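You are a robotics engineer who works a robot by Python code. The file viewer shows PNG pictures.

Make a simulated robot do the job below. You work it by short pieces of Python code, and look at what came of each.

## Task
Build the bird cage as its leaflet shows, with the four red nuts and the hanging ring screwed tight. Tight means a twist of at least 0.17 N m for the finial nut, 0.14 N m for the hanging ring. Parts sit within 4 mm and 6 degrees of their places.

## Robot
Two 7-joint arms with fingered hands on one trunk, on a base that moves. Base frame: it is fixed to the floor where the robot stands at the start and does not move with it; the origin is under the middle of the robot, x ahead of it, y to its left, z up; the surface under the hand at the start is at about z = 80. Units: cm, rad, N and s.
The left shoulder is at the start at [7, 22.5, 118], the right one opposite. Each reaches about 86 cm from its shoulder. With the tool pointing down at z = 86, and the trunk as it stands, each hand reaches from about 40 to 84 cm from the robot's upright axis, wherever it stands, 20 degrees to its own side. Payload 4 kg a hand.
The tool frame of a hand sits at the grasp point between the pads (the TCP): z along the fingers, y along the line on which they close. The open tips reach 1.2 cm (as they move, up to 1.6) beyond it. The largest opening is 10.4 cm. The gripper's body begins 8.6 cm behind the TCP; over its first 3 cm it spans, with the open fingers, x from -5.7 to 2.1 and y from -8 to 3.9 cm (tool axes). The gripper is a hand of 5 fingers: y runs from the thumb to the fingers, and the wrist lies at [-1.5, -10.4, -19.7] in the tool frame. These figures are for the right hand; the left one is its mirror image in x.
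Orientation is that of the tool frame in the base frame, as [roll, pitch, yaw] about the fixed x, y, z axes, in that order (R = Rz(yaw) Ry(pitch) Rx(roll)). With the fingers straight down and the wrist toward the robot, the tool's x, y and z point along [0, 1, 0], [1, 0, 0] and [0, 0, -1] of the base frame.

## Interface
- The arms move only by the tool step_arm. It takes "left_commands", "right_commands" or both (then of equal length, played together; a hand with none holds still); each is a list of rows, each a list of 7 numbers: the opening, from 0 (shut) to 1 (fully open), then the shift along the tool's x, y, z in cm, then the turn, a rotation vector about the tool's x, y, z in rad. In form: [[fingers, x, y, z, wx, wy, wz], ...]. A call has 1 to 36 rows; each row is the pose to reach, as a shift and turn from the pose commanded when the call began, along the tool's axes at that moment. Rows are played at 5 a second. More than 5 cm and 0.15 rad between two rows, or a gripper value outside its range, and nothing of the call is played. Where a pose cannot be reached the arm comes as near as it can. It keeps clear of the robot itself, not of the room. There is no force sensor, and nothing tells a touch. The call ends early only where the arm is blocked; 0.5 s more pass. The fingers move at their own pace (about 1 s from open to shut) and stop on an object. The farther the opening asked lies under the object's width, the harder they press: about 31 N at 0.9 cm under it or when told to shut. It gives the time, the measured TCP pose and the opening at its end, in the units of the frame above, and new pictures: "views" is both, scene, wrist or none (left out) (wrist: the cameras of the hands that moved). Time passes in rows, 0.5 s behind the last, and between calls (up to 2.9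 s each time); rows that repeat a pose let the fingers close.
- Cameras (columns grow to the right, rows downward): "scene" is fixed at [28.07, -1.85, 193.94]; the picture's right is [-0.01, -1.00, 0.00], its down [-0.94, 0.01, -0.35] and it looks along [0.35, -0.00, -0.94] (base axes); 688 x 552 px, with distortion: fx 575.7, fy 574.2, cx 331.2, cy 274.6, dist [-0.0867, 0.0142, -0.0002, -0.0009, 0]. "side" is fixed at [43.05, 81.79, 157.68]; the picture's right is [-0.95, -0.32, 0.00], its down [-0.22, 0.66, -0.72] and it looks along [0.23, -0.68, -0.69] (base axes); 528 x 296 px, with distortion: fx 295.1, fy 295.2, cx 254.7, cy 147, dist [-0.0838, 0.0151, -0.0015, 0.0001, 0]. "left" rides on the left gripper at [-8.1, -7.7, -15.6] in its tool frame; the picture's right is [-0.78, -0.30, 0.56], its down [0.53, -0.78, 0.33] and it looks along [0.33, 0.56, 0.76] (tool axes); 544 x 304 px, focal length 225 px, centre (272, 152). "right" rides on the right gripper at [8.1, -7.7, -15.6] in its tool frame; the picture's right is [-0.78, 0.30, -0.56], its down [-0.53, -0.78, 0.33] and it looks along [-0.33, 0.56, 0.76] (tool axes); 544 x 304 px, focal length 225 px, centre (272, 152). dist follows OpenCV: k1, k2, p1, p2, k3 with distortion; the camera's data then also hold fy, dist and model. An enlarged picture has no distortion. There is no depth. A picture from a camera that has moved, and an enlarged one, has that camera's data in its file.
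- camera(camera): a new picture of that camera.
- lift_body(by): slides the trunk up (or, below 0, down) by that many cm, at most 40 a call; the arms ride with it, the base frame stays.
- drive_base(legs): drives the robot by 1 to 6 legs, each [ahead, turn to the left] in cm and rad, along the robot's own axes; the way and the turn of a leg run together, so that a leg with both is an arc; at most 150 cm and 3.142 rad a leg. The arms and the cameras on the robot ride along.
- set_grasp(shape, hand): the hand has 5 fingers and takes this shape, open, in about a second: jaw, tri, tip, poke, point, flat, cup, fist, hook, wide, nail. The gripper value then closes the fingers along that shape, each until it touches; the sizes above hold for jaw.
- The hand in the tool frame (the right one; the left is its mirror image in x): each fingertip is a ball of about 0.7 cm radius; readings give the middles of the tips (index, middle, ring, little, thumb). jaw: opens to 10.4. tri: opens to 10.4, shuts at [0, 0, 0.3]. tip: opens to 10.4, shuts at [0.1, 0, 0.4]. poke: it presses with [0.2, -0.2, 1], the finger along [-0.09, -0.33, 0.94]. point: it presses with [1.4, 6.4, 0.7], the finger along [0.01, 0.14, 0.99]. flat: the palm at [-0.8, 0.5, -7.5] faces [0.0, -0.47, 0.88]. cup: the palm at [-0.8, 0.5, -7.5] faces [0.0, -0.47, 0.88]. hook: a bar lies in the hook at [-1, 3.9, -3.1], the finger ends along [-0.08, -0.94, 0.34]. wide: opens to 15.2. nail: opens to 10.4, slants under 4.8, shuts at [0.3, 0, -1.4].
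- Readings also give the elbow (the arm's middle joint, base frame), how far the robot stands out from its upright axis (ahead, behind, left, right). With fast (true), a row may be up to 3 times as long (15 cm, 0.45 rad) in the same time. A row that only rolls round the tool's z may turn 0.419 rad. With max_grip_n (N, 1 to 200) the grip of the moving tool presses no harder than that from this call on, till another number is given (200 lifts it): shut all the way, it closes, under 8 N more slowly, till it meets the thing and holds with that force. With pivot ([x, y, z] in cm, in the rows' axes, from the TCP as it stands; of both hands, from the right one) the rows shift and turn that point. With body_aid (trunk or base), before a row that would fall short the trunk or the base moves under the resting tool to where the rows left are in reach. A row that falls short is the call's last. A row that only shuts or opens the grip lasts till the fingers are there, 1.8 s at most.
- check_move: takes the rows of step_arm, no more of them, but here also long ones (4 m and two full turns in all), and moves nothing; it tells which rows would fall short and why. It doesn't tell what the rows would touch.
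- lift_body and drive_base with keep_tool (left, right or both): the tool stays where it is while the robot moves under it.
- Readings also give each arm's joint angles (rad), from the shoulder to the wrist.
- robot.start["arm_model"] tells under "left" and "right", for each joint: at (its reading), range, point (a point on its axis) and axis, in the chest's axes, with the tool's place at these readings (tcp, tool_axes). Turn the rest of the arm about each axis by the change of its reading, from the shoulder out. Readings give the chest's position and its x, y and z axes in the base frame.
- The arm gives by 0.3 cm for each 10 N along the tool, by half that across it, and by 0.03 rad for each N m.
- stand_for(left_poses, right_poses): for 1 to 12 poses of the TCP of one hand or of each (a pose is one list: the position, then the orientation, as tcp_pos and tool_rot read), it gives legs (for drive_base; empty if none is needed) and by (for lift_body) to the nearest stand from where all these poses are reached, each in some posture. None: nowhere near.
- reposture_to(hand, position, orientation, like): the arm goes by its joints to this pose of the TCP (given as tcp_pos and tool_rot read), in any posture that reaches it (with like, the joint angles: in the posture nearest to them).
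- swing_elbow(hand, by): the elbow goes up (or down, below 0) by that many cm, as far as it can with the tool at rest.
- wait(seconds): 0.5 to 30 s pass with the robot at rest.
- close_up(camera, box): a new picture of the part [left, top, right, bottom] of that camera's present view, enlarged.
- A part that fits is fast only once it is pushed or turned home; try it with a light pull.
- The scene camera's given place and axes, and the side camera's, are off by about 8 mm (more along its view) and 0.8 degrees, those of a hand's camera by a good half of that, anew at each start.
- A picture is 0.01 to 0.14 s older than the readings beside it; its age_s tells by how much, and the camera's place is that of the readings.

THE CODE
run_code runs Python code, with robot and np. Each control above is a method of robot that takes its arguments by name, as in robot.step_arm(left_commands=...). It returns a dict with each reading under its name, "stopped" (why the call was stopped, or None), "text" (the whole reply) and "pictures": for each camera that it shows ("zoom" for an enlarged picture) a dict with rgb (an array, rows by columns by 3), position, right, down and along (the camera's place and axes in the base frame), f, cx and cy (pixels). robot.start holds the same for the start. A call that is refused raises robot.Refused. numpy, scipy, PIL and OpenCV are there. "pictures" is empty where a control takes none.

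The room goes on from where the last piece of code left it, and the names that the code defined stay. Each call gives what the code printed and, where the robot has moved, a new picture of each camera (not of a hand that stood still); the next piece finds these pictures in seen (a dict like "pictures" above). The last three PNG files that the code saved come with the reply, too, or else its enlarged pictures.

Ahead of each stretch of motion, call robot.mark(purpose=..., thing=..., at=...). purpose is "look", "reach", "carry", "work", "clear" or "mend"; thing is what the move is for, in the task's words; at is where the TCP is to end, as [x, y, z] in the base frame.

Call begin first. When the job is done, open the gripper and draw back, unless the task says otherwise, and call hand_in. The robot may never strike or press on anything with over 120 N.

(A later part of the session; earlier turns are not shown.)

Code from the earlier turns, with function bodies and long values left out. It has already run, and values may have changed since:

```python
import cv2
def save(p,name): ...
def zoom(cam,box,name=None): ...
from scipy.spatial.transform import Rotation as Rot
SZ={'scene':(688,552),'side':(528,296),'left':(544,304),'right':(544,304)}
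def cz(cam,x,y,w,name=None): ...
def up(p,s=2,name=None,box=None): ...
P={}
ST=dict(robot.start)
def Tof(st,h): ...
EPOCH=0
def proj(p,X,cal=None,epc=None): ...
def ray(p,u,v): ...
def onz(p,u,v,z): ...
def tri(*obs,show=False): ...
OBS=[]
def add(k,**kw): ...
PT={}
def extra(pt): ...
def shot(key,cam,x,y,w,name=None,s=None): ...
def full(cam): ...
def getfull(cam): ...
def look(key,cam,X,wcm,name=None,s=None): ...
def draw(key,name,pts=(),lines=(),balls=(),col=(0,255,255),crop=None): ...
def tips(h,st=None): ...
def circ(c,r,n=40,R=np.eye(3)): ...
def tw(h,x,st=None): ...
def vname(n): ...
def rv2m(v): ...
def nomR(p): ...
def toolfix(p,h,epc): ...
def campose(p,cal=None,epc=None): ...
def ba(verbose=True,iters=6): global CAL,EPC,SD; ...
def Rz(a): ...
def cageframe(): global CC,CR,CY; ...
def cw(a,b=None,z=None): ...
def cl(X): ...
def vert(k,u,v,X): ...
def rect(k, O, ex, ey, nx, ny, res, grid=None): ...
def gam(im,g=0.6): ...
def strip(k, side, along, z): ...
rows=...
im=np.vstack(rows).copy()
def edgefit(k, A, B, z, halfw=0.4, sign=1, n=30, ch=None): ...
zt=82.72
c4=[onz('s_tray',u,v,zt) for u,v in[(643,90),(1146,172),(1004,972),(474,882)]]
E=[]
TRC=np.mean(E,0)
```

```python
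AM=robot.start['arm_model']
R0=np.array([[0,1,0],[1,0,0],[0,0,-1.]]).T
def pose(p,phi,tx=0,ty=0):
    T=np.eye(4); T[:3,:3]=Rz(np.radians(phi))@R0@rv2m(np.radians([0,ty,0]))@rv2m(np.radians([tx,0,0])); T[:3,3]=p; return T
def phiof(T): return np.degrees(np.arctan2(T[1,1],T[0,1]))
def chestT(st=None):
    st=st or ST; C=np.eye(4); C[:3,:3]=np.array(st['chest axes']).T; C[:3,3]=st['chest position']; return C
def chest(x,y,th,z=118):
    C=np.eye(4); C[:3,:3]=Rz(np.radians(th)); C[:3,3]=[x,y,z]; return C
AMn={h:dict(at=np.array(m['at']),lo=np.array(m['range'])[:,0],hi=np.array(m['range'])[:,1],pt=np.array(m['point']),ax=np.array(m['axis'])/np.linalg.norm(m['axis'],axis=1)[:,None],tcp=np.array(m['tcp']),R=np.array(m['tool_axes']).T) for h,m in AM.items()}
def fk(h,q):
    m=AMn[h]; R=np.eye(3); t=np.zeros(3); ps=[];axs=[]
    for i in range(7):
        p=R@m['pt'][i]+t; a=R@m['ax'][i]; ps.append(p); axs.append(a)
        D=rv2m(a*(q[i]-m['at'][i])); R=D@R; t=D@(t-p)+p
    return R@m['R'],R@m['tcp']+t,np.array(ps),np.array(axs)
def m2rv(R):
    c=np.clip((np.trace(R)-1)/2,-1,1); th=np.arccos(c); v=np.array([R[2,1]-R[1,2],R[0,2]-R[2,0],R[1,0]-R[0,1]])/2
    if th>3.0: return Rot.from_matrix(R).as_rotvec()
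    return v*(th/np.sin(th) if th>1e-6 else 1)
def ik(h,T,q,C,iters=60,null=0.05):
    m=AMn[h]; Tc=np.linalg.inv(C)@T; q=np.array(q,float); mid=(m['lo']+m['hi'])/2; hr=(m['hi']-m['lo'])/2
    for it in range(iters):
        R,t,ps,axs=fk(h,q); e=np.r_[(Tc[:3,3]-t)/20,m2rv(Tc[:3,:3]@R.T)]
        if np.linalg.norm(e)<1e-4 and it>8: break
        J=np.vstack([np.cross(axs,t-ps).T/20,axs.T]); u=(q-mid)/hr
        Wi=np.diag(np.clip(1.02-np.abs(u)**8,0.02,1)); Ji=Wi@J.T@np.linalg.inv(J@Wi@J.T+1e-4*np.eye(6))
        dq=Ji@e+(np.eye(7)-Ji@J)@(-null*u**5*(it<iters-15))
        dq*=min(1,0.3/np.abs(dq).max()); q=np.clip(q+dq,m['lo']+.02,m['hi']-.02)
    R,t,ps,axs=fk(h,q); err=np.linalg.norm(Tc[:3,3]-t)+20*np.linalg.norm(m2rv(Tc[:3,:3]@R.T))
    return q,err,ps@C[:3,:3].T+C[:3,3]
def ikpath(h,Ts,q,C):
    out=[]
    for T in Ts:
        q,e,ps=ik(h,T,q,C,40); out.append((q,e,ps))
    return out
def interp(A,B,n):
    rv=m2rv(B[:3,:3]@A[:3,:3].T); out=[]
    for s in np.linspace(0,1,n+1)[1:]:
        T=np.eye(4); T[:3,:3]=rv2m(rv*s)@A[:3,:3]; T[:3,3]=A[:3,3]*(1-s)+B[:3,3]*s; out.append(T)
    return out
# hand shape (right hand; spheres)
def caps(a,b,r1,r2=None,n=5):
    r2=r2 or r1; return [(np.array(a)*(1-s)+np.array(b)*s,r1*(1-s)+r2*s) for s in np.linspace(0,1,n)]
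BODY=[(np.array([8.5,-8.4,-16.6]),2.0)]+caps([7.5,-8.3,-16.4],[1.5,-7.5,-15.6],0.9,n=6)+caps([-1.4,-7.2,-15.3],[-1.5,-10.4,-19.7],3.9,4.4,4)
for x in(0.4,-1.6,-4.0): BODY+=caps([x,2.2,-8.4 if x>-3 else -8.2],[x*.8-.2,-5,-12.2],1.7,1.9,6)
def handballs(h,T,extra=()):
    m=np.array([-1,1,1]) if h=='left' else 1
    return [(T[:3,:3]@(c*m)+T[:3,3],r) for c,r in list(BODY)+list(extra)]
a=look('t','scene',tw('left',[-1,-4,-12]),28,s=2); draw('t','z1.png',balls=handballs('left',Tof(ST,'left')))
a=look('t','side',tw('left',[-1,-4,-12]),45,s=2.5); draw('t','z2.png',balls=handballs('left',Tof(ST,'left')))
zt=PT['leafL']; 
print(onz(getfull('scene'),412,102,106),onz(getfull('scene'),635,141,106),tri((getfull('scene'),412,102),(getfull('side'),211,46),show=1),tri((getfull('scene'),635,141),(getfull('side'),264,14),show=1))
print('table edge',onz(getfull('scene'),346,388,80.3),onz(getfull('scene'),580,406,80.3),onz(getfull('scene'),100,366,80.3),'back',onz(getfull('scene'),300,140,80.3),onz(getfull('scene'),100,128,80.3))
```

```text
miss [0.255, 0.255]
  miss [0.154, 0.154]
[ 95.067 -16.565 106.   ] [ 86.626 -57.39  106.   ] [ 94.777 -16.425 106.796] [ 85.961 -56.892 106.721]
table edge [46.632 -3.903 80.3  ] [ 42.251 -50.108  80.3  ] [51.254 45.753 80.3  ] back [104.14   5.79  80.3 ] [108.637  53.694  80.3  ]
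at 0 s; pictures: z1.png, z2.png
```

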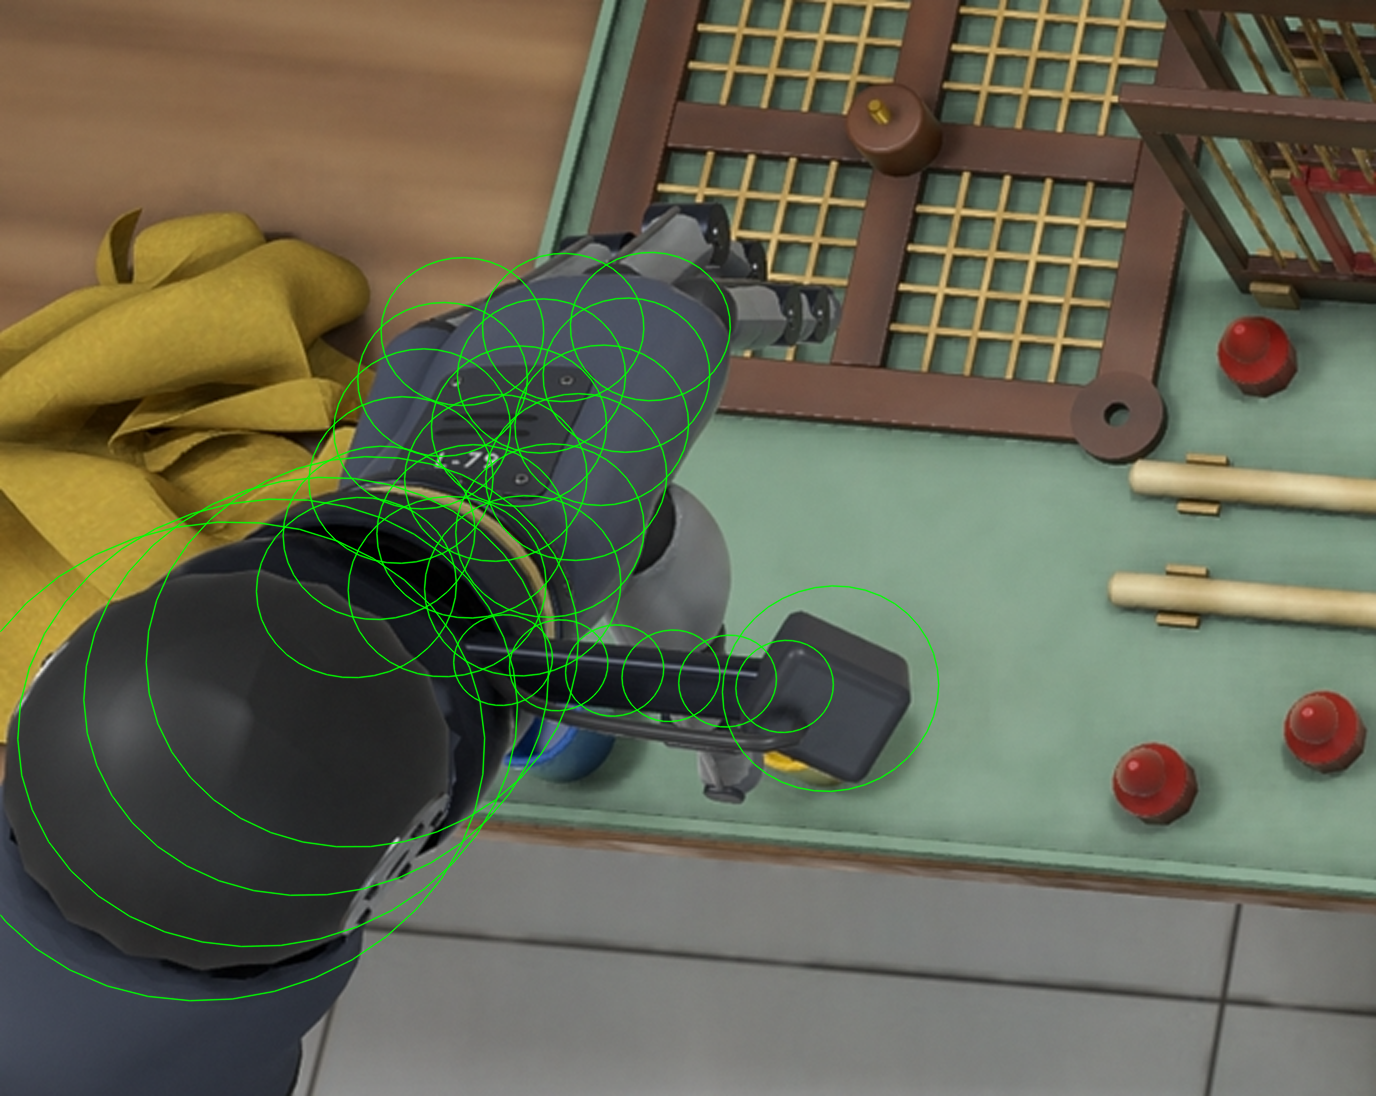

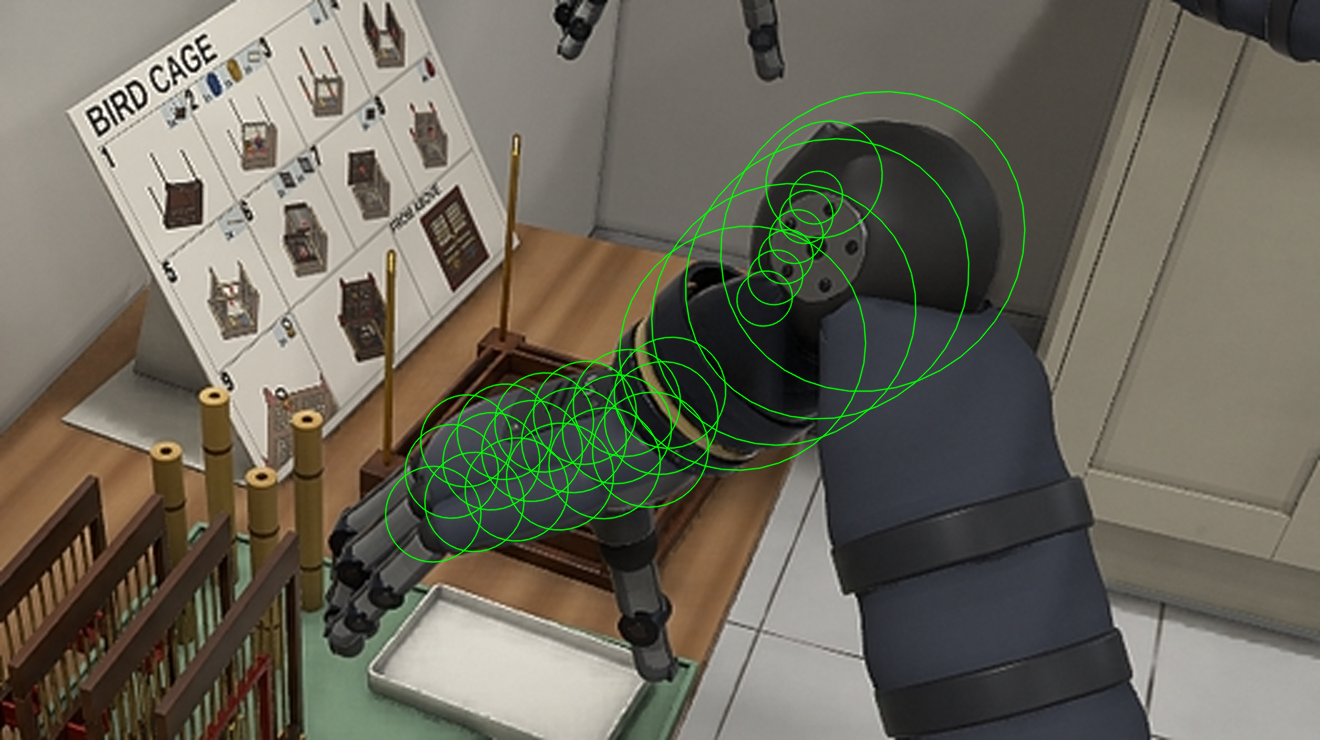

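```python
BODY=[(np.array([8.4,-8.5,-16.6]),1.9)]+caps([7.5,-8.3,-16.4],[1.5,-7.5,-15.6],0.9,n=6)+caps([-1.5,-7.2,-15.3],[-1.5,-10.4,-19.7],3.6,3.9,4)
for x in(0.4,-1.6,-4.0): BODY+=caps([x,2.2,-8.4 if x>-3 else -8.2],[x*.8-.2,-5,-12.2],1.7,1.9,6)
BODY+=caps([0,-3.2,-8.7],[0,-3.6,-5.5],1.7,1.2,3)
OB={}
def obox(c,half,R=np.eye(3)): return ('b',np.array(c,float),np.array(half,float),R)
def ocap(a,b,r): return ('c',np.array(a,float),np.array(b,float),r)
CORN=dict(NL=(-1,1),FL=(1,1),FR=(1,-1),NR=(-1,-1))
for c in CORN: OB['rod'+c]=ocap([*PT['r'+c][:2],83],PT['r'+c]-[0,0,.3],.3)
for c in CORN: OB['post'+c]=ocap([*PT['p'+c][:2],81],PT['p'+c]-[0,0,.5],.95)
WY=-5.5
def wtop(i): return (PT['w%d_fl'%i]+PT['w%d_fr'%i])/2-Rz(np.radians(WY))@[0.33,0,0]
for i in range(1,5): OB['w%d'%i]=obox(wtop(i)-[0,0,8.4],[.35,7.95,8.4],Rz(np.radians(WY)))
LA,LB=PT['leafL'],PT['leafR']; LT=np.array([94.8,-16.4,106.8]); e1=(LB-LA)/np.linalg.norm(LB-LA); e2=LT-LA; e2-=e1*(e2@e1); l2=np.linalg.norm(e2); e2/=l2
OB['leaf']=obox((LA+LB)/2+e2*l2/2,[21,l2/2,.3],np.array([e1,e2,np.cross(e1,e2)]).T)
OB['table']=obox(np.array([46.6,-3.9,78])+Rz(np.radians(-5.5))@[29,20,0],[29,80,2.9],Rz(np.radians(-5.5)))
def sdist(o,X):
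    if o[0]=='b':
        d=np.abs((X-o[1])@o[3])-o[2]; return np.linalg.norm(np.maximum(d,0),axis=1)+np.minimum(d.max(1),0)
    a,b,r=o[1:]; s=np.clip((X-a)@(b-a)/((b-a)@(b-a)),0,1); return np.linalg.norm(X-a-s[:,None]*(b-a),axis=1)-r
def clear(balls,skip=(),ob=None):
    X=np.array([b[0] for b in balls]); r=np.array([b[1] for b in balls]); best=(99,None)
    for n,o in (ob or OB).items():
        if n in skip: continue
        d=sdist(o,X)-r; i=d.argmin()
        if d[i]<best[0]: best=(round(float(d[i]),1),n,int(i))
    return best
def armballs(ps): return caps(ps[5],ps[3],4.3,5.2,8)
for i in range(1,5): print(i,wtop(i))
print('cups clearance by yaw offset from cage axis')
for nm,b in(('Y',3.98),('B',-3.98)):
    print(nm,[(d,clear(handballs('left',pose(cw(-5.47,b,84.0),np.degrees(CY)+d)),skip=['table'])[:2]) for d in range(-120,61,15)])
for h,sg in(('right',-1),('left',1)):
    print('tray',h,[(b,clear(handballs(h,pose(cw(-1.9,sg*b,83.2),np.degrees(CY))),skip=['table'])[:2]) for b in (0,1,2,2.5,3,4)])
tn=Rz(np.radians(-11))
print('tray pick R',clear(handballs('right',pose(TRC+tn@[2.5,-5,.2],79)),skip=['table']),'L',clear(handballs('left',pose(TRC+tn@[2.5,5,.2],-101)),skip=['table']))
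```

```text
1 [69.956 18.881 97.78 ]
2 [74.208 18.464 97.777]
3 [78.479 18.048 97.779]
4 [82.757 17.621 97.778]
cups clearance by yaw offset from cage axis
Y [(-120, (3.9, 'rodNL')), (-105, (2.5, 'rodNL')), (-90, (1.1, 'rodNL')), (-75, (0.1, 'rodNL')), (-60, (-1.6, 'rodNL')), (-45, (-3.3, 'rodNL')), (-30, (-2.3, 'rodNL')), (-15, (-1.3, 'rodNL')), (0, (-0.1, 'rodNL')), (15, (0.6, 'rodNL')), (30, (-0.0, 'rodNR')), (45, (0.8, 'rodNL')), (60, (0.3, 'rodNL'))]
B [(-120, (-0.0, 'rodNL')), (-105, (1.4, 'rodNL')), (-90, (2.9, 'rodNR')), (-75, (1.1, 'rodNL')), (-60, (0.9, 'rodNL')), (-45, (2.2, 'rodNL')), (-30, (4.3, 'rodNL')), (-15, (4.0, 'rodNR')), (0, (2.8, 'rodNR')), (15, (1.3, 'rodNR')), (30, (0.2, 'rodNR')), (45, (-1.3, 'rodNR')), (60, (-3.0, 'rodNR'))]
tray right [(0, (-0.8, 'rodNL')), (1, (0.1, 'rodNL')), (2, (1.0, 'rodNL')), (2.5, (1.5, 'rodNL')), (3, (1.0, 'rodNR')), (4, (0.1, 'rodNR'))]
tray left [(0, (-0.8, 'rodNR')), (1, (0.1, 'rodNR')), (2, (1.0, 'rodNR')), (2.5, (1.5, 'rodNL')), (3, (1.0, 'rodNL')), (4, (0.0, 'rodNL'))]
tray pick R (-0.1, 'rodNL', 3) L (1.2, 'w1', 7)
at 0 s; pictures: none, as the robot has not moved
```

```python
cy=np.degrees(CY)
def jmargin(h,q): m=AMn[h]; d=np.minimum(q-m['lo'],m['hi']-q); return d.min(),int(d.argmin())+1
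K={'cupB pick':('left',pose([54.8,48.4,83.3],-30)),'cupB':('left',pose(cw(-5.47,-3.98,84),cy-25)),'cupY':('left',pose(cw(-5.47,3.98,84),cy-110)),
'tray pick':('left',pose(TRC+tn@[2.3,5,0],-101)),'tray':('left',pose(cw(-1.9,2.3,83.2),cy)),
'postFL pick':('right',pose([80,3.9,94],30)),'postNR rod':('right',pose([49.4,-30.3,114],0)),'postNL rod':('right',pose([53.2,-11.7,114],10)),
'w4 pick L':('left',pose(wtop(4)-[0,0,1.2],WY)),'w3 pick R':('right',pose(wtop(3)-[0,0,1.2],WY)),'w3 lift R':('right',pose(wtop(3)+[0,0,17],WY)),
'wR place L':('left',pose(cw(0,-9.16,97.2),cy-90)),'wR high L':('left',pose(cw(0,-9.16,117),cy-90)),'wL place R':('right',pose(cw(0,9.16,97.2),cy+90)),'wL high R':('right',pose(cw(0,9.16,117),cy+90)),
'perch pick R':('right',pose([62.7,21.6,81.9],WY)),'perch L':('left',pose(cw(3.3,0,91),cy)),'back L':('left',pose(cw(9.16,0,97.2),cy)),'front R':('right',pose(cw(-9.16,0,97.2),cy)),
'roof pick':('left',pose([76.1,39.1,83.2],0)),'roof':('left',pose(cw(0,0,101),cy-30))}
for (x,y,th,z) in[(0,0,0,118),(12,0,0,118),(15,0,0,122),(18,0,0,122)]:
    C=chest(x,y,th,z); print('---',x,y,th,z); out=[]
    for n,(h,T) in K.items():
        T0=C@np.linalg.inv(chest(0,0,0))@Tof(ST,h); q,e,ps=ikpath(h,interp(T0,T,6),AMn[h]['at'],C)[-1]
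        mg=jmargin(h,q); out.append('%s e%.1f m%.2f(j%d) w%.0f'%(n,e,mg[0],mg[1],np.linalg.norm(ps[5]-ps[1])))
    print(' | '.join(out))
```

```text
--- 0 0 0 118
cupB pick e0.0 m0.99(j6) w53 | cupB e0.0 m0.08(j2) w59 | cupY e9.6 m0.02(j2) w64 | tray pick e0.0 m0.59(j6) w60 | tray e0.0 m0.10(j2) w60 | postFL pick e13.8 m0.02(j4) w64 | postNR rod e0.0 m0.46(j6) w37 | postNL rod e0.0 m0.49(j6) w40 | w4 pick L e2.6 m0.32(j4) w64 | w3 pick R e21.1 m0.15(j2) w64 | w3 lift R e21.0 m0.02(j2) w64 | wR place L e22.8 m0.12(j2) w64 | wR high L e21.1 m0.14(j2) w64 | wL place R e24.4 m0.02(j7) w57 | wL high R e22.1 m0.02(j7) w59 | perch pick R e8.5 m0.02(j2) w62 | perch L e11.5 m0.02(j2) w63 | back L e15.5 m0.02(j2) w64 | front R e0.0 m0.37(j4) w34 | roof pick e0.0 m0.42(j4) w63 | roof e0.0 m0.12(j2) w60
--- 12 0 0 118
cupB pick e0.0 m0.71(j5) w45 | cupB e0.0 m0.16(j2) w51 | cupY e0.0 m0.30(j2) w56 | tray pick e0.0 m0.66(j6) w49 | tray e0.0 m0.21(j2) w52 | postFL pick e0.0 m0.37(j7) w57 | postNR rod e0.0 m0.12(j4) w27 | postNL rod e0.0 m0.21(j4) w30 | w4 pick L e0.0 m0.71(j6) w54 | w3 pick R e6.5 m0.02(j2) w63 | w3 lift R e17.7 m0.02(j4) w64 | wR place L e8.1 m0.02(j2) w62 | wR high L e8.0 m0.02(j2) w63 | wL place R e16.2 m0.02(j7) w44 | wL high R e11.5 m0.02(j7) w47 | perch pick R e0.0 m0.03(j2) w57 | perch L e0.0 m0.09(j2) w55 | back L e1.4 m0.02(j2) w60 | front R e3.8 m0.02(j4) w24 | roof pick e0.0 m1.01(j6) w52 | roof e0.0 m0.25(j2) w51
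--- 15 0 0 122
cupB pick e0.0 m0.56(j5) w45 | cupB e0.0 m0.16(j2) w51 | cupY e0.0 m0.32(j2) w55 | tray pick e0.0 m0.73(j6) w47 | tray e0.0 m0.21(j2) w51 | postFL pick e0.0 m0.51(j7) w54 | postNR rod e2.8 m0.02(j4) w24 | postNL rod e0.0 m0.06(j4) w25 | w4 pick L e0.0 m0.72(j6) w51 | w3 pick R e0.0 m0.04(j2) w61 | w3 lift R e1.8 m0.02(j2) w62 | wR place L e3.9 m0.02(j2) w60 | wR high L e7.0 m0.02(j2) w62 | wL place R e15.7 m0.02(j7) w41 | wL high R e10.2 m0.02(j7) w43 | perch pick R e0.0 m0.03(j2) w57 | perch L e0.0 m0.10(j2) w54 | back L e0.0 m0.04(j2) w58 | front R e8.8 m0.02(j4) w24 | roof pick e0.0 m1.08(j4) w51 | roof e0.0 m0.26(j2) w49
--- 18 0 0 122
cupB pick e0.0 m0.46(j5) w43 | cupB e0.0 m0.16(j2) w50 | cupY e0.0 m0.36(j2) w53 | tray pick e0.0 m0.75(j6) w45 | tray e0.0 m0.21(j2) w50 | postFL pick e0.0 m0.62(j7) w51 | postNR rod e6.6 m0.02(j4) w24 | postNL rod e2.3 m0.02(j4) w24 | w4 pick L e0.0 m0.68(j6) w48 | w3 pick R e0.0 m0.10(j2) w59 | w3 lift R e0.0 m0.08(j2) w60 | wR place L e0.7 m0.02(j2) w58 | wR high L e3.1 m0.02(j2) w60 | wL place R e14.2 m0.02(j7) w38 | wL high R e8.1 m0.02(j7) w40 | perch pick R e0.0 m0.03(j2) w55 | perch L e0.0 m0.11(j2) w53 | back L e0.0 m0.06(j2) w56 | front R e15.2 m0.02(j4) w24 | roof pick e0.0 m0.96(j4) w48 | roof e0.0 m0.25(j2) w47
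at 0 s; pictures: none, as the robot has not moved
```

```python
L='left';Rr='right'
K={'cupB pick':pose([54.8,48.4,83.3],-10),'cupB':pose(cw(-5.47,-3.98,84),cy-25),'cupY':pose(cw(-5.47,3.98,84),cy-110),
'tray pick':pose(TRC+tn@[2.3,5,0],-101),'tray':pose(cw(-1.9,2.3,83.2),cy),
'postFL pick':pose([80,3.9,94],-30),'NR rod':pose([49.4,-30.3,114],-50),'FR rod':pose([68,-34,114],-50),'FR low':pose([68,-34,96],-50),
'w4 pick':pose(wtop(4)-[0,0,1.2],WY),'w1 high':pose(wtop(1)+[0,0,17],WY),
'wR place':pose(cw(0,-9.16,97.2),cy-90),'wR high':pose(cw(0,-9.16,117),cy-90),'wL place':pose(cw(0,9.16,97.2),cy+90),'wL high':pose(cw(0,9.16,117),cy+90),
'perch pick':pose([58.7,21.6,81.9],WY),'perch':pose(cw(3.3,0,91),cy),'back':pose(cw(9.16,0,97.2),cy),'back high':pose(cw(9.16,0,116),cy),'front':pose(cw(-9.16,0,97.2),cy),
'roof pick':pose([76.1,39.1,83.2],0),'roof':pose(cw(0,0,101),cy-30)}
for (x,y,th,z) in[(12,0,-15,124),(12,0,-25,124),(14,0,-20,130),(12,0,-30,130)]:
    C=chest(x,y,th,z); print('---',x,y,th,z); out=[]; h=L
    for n,T in K.items():
        T0=C@np.linalg.inv(chest(0,0,0))@Tof(ST,h); q,e,ps=ikpath(h,interp(T0,T,6),AMn[h]['at'],C)[-1]
        mg=jmargin(h,q); out.append('%s e%.1f m%.2f(j%d) w%.0f'%(n,e,mg[0],mg[1],np.linalg.norm(ps[5]-ps[1])))
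    print(' | '.join(out))
```

```text
--- 12 0 -15 124
cupB pick e0.0 m0.65(j3) w43 | cupB e0.0 m0.44(j2) w49 | cupY e0.0 m0.63(j2) w52 | tray pick e0.0 m0.83(j6) w46 | tray e0.0 m0.49(j6) w49 | postFL pick e0.0 m0.85(j6) w49 | NR rod e0.0 m0.32(j2) w47 | FR rod e0.0 m0.19(j2) w60 | FR low e0.0 m0.21(j2) w59 | w4 pick e0.0 m0.77(j6) w49 | w1 high e0.0 m0.39(j6) w37 | wR place e0.0 m0.31(j2) w57 | wR high e0.0 m0.27(j2) w58 | wL place e0.0 m0.16(j7) w56 | wL high e0.0 m0.10(j6) w57 | perch pick e0.0 m0.33(j4) w33 | perch e0.0 m0.42(j2) w51 | back e0.0 m0.38(j2) w54 | back high e0.0 m0.38(j2) w55 | front e0.0 m0.26(j6) w42 | roof pick e0.0 m1.07(j4) w51 | roof e0.0 m0.57(j2) w45
--- 12 0 -25 124
cupB pick e0.0 m0.37(j3) w44 | cupB e0.0 m0.61(j6) w45 | cupY e0.0 m0.80(j6) w49 | tray pick e0.0 m0.70(j4) w43 | tray e0.0 m0.42(j6) w45 | postFL pick e0.0 m0.83(j4) w46 | NR rod e0.0 m0.45(j6) w43 | FR rod e0.0 m0.47(j2) w56 | FR low e0.0 m0.48(j2) w55 | w4 pick e0.0 m0.82(j4) w45 | w1 high e0.0 m0.36(j4) w34 | wR place e0.0 m0.56(j2) w53 | wR high e0.0 m0.52(j2) w54 | wL place e0.0 m0.07(j7) w52 | wL high e0.0 m0.13(j6) w53 | perch pick e0.0 m0.26(j4) w31 | perch e0.0 m0.39(j6) w47 | back e0.0 m0.43(j6) w50 | back high e0.0 m0.33(j6) w51 | front e0.0 m0.21(j6) w38 | roof pick e0.0 m0.97(j2) w49 | roof e0.0 m0.50(j6) w42
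--- 14 0 -20 130
cupB pick e0.0 m0.03(j3) w46 | cupB e0.0 m0.51(j2) w49 | cupY e0.0 m0.71(j2) w52 | tray pick e0.0 m0.83(j4) w46 | tray e0.0 m0.54(j6) w49 | postFL pick e0.0 m0.90(j4) w47 | NR rod e0.0 m0.40(j2) w43 | FR rod e0.0 m0.36(j2) w56 | FR low e0.0 m0.34(j2) w57 | w4 pick e0.0 m0.86(j4) w46 | w1 high e0.0 m0.29(j4) w32 | wR place e0.0 m0.44(j2) w55 | wR high e0.0 m0.43(j2) w53 | wL place e0.0 m0.03(j7) w54 | wL high e0.0 m0.18(j7) w53 | perch pick e0.0 m0.41(j4) w35 | perch e0.0 m0.49(j6) w50 | back e0.0 m0.50(j2) w52 | back high e0.0 m0.37(j6) w51 | front e0.0 m0.21(j6) w41 | roof pick e0.0 m1.09(j4) w51 | roof e0.0 m0.57(j6) w43
--- 12 0 -30 130
cupB pick e0.0 m0.04(j3) w47 | cupB e0.0 m0.70(j2) w47 | cupY e0.0 m0.91(j6) w50 | tray pick e0.0 m0.79(j4) w45 | tray e0.0 m0.52(j6) w47 | postFL pick e0.0 m0.84(j4) w46 | NR rod e0.0 m0.42(j6) w40 | FR rod e0.0 m0.62(j2) w53 | FR low e0.0 m0.58(j2) w55 | w4 pick e0.0 m0.82(j4) w46 | w1 high e0.0 m0.26(j4) w31 | wR place e0.0 m0.67(j2) w52 | wR high e0.0 m0.62(j6) w51 | wL place e2.0 m0.02(j6) w51 | wL high e0.0 m0.13(j7) w50 | perch pick e0.0 m0.41(j4) w35 | perch e0.0 m0.45(j6) w48 | back e0.0 m0.47(j6) w50 | back high e0.0 m0.31(j6) w48 | front e0.0 m0.17(j6) w38 | roof pick e0.0 m1.02(j2) w52 | roof e0.0 m0.54(j6) w40
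at 0 s; pictures: none, as the robot has not moved
```

```python
LOG=[]
def upd(r,show=True):
    global ST,EPOCH
    ST={**ST,**{k:v for k,v in r.items() if k not in('pictures',)}}; EPOCH+=1; LOG.append(dict(ST))
    if r.get('stopped'): print('STOPPED',r['stopped'])
    return r
def vec(T):
    # inverse of pose(): x,y,z,phi,tx,ty
    M=R0.T@T[:3,:3]; a=Rot.from_matrix(M).as_euler('ZYX'); return np.array([*T[:3,3],-np.degrees(a[0]),np.degrees(a[2]),np.degrees(a[1])])
def V2T(v): return pose(v[:3],v[3],v[4],v[5])
assert np.allclose(vec(pose([1,2,3],40,5,-7)),[1,2,3,40,5,-7])
robot.mark(purpose='reach',thing='tray',at=[70,12.5,112])
r=upd(robot.drive_base(legs=[[11,-0.30]]))
print(r['text']); print({k:v for k,v in r['pictures']['scene'].items() if k!='rgb'})
print(vec(Tof(ST,L)),vec(Tof(ST,Rr)))
```

```text
time_s: 2.0
left_tcp_pos: [70.39, 12.11, 111.77]
left_tool_rot: [3.142, -0.001, 1.27]
left_opening: 10.38
left_shape: jaw
left_fingertips: [[-0.62, 5.77, 0.29], [1.07, 5.92, 0.41], [2.86, 5.99, 0.07], [4.33, 5.67, -1.84], [0.14, -5.87, 0.21]]
left_joint angles: [1.112, 0.929, -0.489, 1.958, 1.059, -1.833, 0.621]
left_elbow: [50.16, 36.97, 110.39]
right_tcp_pos: [58.61, -36.91, 114.39]
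right_tool_rot: [-3.141, -0.002, 1.271]
right_opening: 10.34
right_shape: jaw
right_fingertips: [[0.64, 5.81, 0.31], [-1.07, 5.9, 0.41], [-2.81, 5.89, -0.02], [-4.28, 5.71, -1.78], [-0.08, -5.91, 0.27]]
right_joint angles: [1.518, 0.754, -0.976, 1.843, -2.028, 1.761, -2.248]
right_elbow: [28.73, -53.16, 117.74]
trunk travel left (down, up): [-67.5, 26.5]
robot x, y, heading: [10.59, -1.69, -0.301]
stands out: [63.6, 27.0, 56.5, 51.7]
chest position: [10.85, -1.55, 117.98]
chest axes: [[0.9551, -0.2964, 0.0005], [0.2964, 0.9551, -0.0005], [-0.0004, 0.0007, 1.0]]
{'position': array([ 28.07,  -1.85, 193.94]), 'right': array([-0.012, -1.   ,  0.   ]), 'down': array([-0.937,  0.011, -0.349]), 'along': array([ 0.349, -0.004, -0.937]), 'f': 575.7, 'cx': 331.2, 'cy': 274.6, 'fy': 574.2, 'dist': array([-0.087,  0.014, -0.   , -0.001,  0.   ]), 'model': 'radial', 'age_s': 0.089}
[ 70.39   12.11  111.77  -17.234   0.023   0.057] [ 58.61  -36.91  114.39  -17.177   0.034   0.115]
at 2 s; pictures: scene, right, left, side
```

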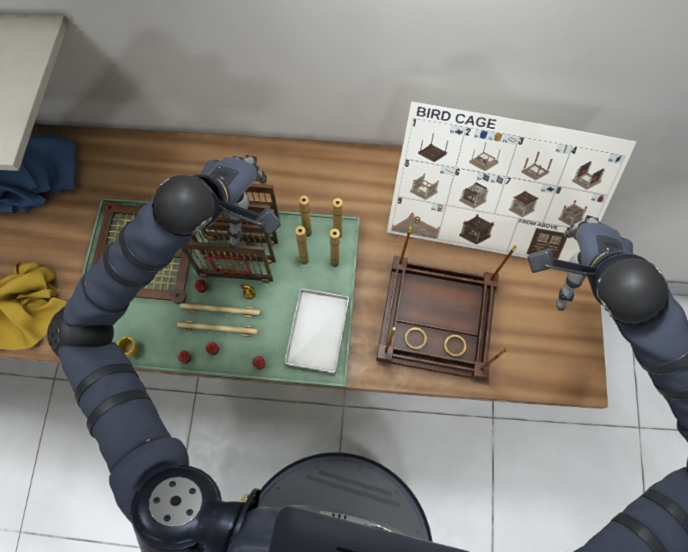

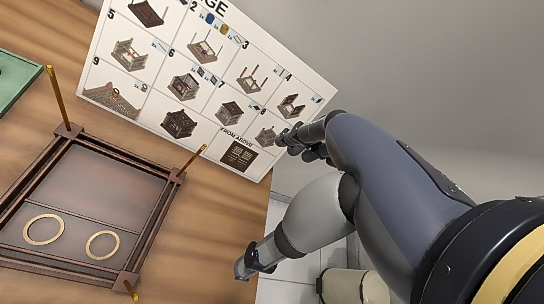

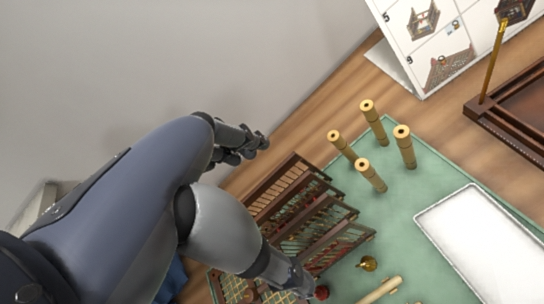

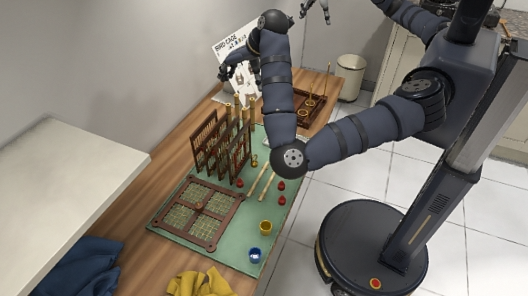

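```python
FEAT={}
ex0,ey0=np.array([0,-1.,0]),np.array([-1.,0,0])
def addfeat(n,X,half,ex=ex0,ey=ey0,ref=None,obs=True):
    k='ref_'+n
    if ref is None: look(k,'scene',X,5)
    else: P[k]=P[ref]
    uv=proj(k,X); FEAT[n]=dict(k=k,uv=uv,half=half,ex=ex,ey=ey)
    if n not in PT: PT[n]=np.array(X,float)
    if obs: OBS.append((k,n,*uv))
def match(n,k,search=0.7):
    F=FEAT[n]; ex,ey,h=F['ex'],F['ey'],F['half']; nn=np.cross(ex,ey); t,d=ray(F['k'],*F['uv']); X=t+d*((PT[n]-t)@nn)/(d@nn)
    res=0.02; m=int(2*h/res); ms=int(search/res)
    A=rect(F['k'],X-(ex+ey)*m*res/2,ex,ey,m,m,res); B=rect(k,X-(ex+ey)*(m/2+ms)*res,ex,ey,m+2*ms,m+2*ms,res)
    def pre(I):
        g=cv2.GaussianBlur(I.astype('f4').mean(2),(0,0),2.5); g=np.log(g+15); return np.hypot(cv2.Sobel(g,-1,1,0),cv2.Sobel(g,-1,0,1))**.7
    S=cv2.matchTemplate(pre(B),pre(A),cv2.TM_CCOEFF_NORMED); _,sc,_,(j,i)=cv2.minMaxLoc(S)
    if not(0<i<2*ms and 0<j<2*ms): return 0,None,None
    dj=.5*(S[i,j-1]-S[i,j+1])/(S[i,j-1]-2*S[i,j]+S[i,j+1]); di=.5*(S[i-1,j]-S[i+1,j])/(S[i-1,j]-2*S[i,j]+S[i+1,j])
    off=ex*(j+dj-ms)*res+ey*(i+di-ms)*res
    return sc,proj(k,X+off),off
def inview(cam,X,m=12):
    p=getfull(cam); R,t=campose(p)
    if ((np.array(X)-t)@R)[2]<5: return False
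    uv=proj(p,X); return m<uv[0]<SZ[cam][0]-m and m<uv[1]<SZ[cam][1]-m
def auto(cam,names=None,thr=0.8,addobs=True):
    out=[]
    for n in names or FEAT:
        if not inview(cam,PT[n]): continue
        R,t=campose(getfull(cam)); d=PT[n]-t; F=FEAT[n]
        if abs(np.cross(F['ex'],F['ey'])@d)/np.linalg.norm(d)<0.45: continue
        k='a%d_%s_%s'%(EPOCH,cam,n); look(k,cam,PT[n],8); sc,uv,off=match(n,k); P[k].pop('rgb')
        if sc>thr:
            if addobs and not any(o[0]==k for o in OBS): OBS.append((k,n,*uv))
            out.append('%s %.2f(%.2f,%.2f)'%(n,sc,off[0],off[1]))
        else: P.pop(k)
    print(cam,' '.join(out))
e3=np.cross(e1,e2)
for i,(s,t_) in enumerate([(5,5),(15,5),(25,5),(35,5),(5,14),(15,14),(25,14),(35,14),(6,22),(20,22),(35,22),(8,28)]):
    addfeat('lf%d'%i,LA+e1*s+e2*t_,2.0,e1,-e2)
for c in CORN: addfeat('p'+c,PT['p'+c],0.75,obs=False); FEAT['p'+c]['uv']=np.array([o[2:] for o in OBS if o[0]=='s_posts' and o[1]=='p'+c][0],float); FEAT['p'+c]['k']='s_posts'
for n in('ringL','ringR'): addfeat(n,PT[n],2.3,obs=False); FEAT[n]['uv']=np.array([o[2:] for o in OBS if o[0]=='s_bl' and o[1]==n][0],float); FEAT[n]['k']='s_bl'
for i,(a_,b_) in enumerate([(-4.2,-4.2),(4.2,4.2),(-4.2,4.2)]): addfeat('grid%d'%i,np.array([76.1,39.1,81.5])+Rz(np.radians(-5.5))@[a_,b_,0],3.2)
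auto('left'); auto('right'); auto('side')
ba()
look('r1_a','right',cw(-5,-5,88),26,'z1.png'); look('l1_a','left',cw(9,9,92),30,'z2.png'); look('s1_a','scene',cw(0,0,88),30,'z3.png')
```

```text
left lf0 0.99(-0.05,-0.04) lf1 0.91(-0.07,-0.08) lf4 0.83(-0.03,-0.02) pNL 0.96(-0.08,0.10) pFL 0.98(-0.07,0.09) pFR 0.98(-0.07,0.07) pNR 0.97(-0.09,0.08)
right lf0 0.99(-0.03,-0.11) lf1 0.99(-0.03,-0.12) lf3 0.96(-0.03,-0.16) lf4 0.98(-0.03,-0.10) lf5 0.98(-0.02,-0.10) lf6 0.98(-0.01,-0.10) lf7 0.98(-0.01,-0.13) lf9 0.98(-0.02,-0.09) lf10 0.98(0.00,-0.10)
side lf0 0.95(0.00,-0.05) lf4 0.83(0.01,-0.05) lf11 0.94(0.01,0.01) pNL 0.95(0.03,-0.01) pFL 0.95(0.04,-0.03) pFR 0.93(0.03,-0.04) pNR 0.96(0.02,-0.02)
rms 0.79 step 0.0 worst [('s_br', 'bNR_nl', [1.1, -2.1]), ('d0_R', 'R_o_tcap', [-2.0, -0.3]), ('d0_R', 'R_o_ipip', [0.7, 1.9]), ('l_roof', 'stud', [-1.1, -1.6]), ('d_rods', 'leafR', [-1.6, -1.2]), ('r_b2', 'bFL_nr', [0.6, 1.8])]
scene [ 0.1   -0.436 -0.094] [-0.283  0.149  0.116]  sd [0.06  0.057 0.059] [0.097 0.129 0.231]
side [-0.094 -0.421  0.344] [ 0.346  0.103 -0.799]  sd [0.058 0.062 0.061] [0.148 0.13  0.25 ]
left [ 0.171 -0.217 -0.313] [ 0.031 -0.357  0.915]  sd [0.11  0.103 0.092] [0.094 0.087 0.118]
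right [0.241 0.038 0.329] [-0.07  -0.041 -0.329]  sd [0.108 0.099 0.09 ] [0.092 0.087 0.116]
('left', 0) [-0.017 -0.016  0.054] [-0.009  0.014 -0.034]
('left', 1) [ 0.013 -0.027  0.021] [ 0.039 -0.037 -0.013]
('right', 0) [-0.045 -0.09  -0.056] [-0.018 -0.011  0.055]
('right', 1) [ 0.089 -0.011  0.037] [-0.003  0.029 -0.007]
at 2 s; pictures: z1.png, z2.png, z3.png
```

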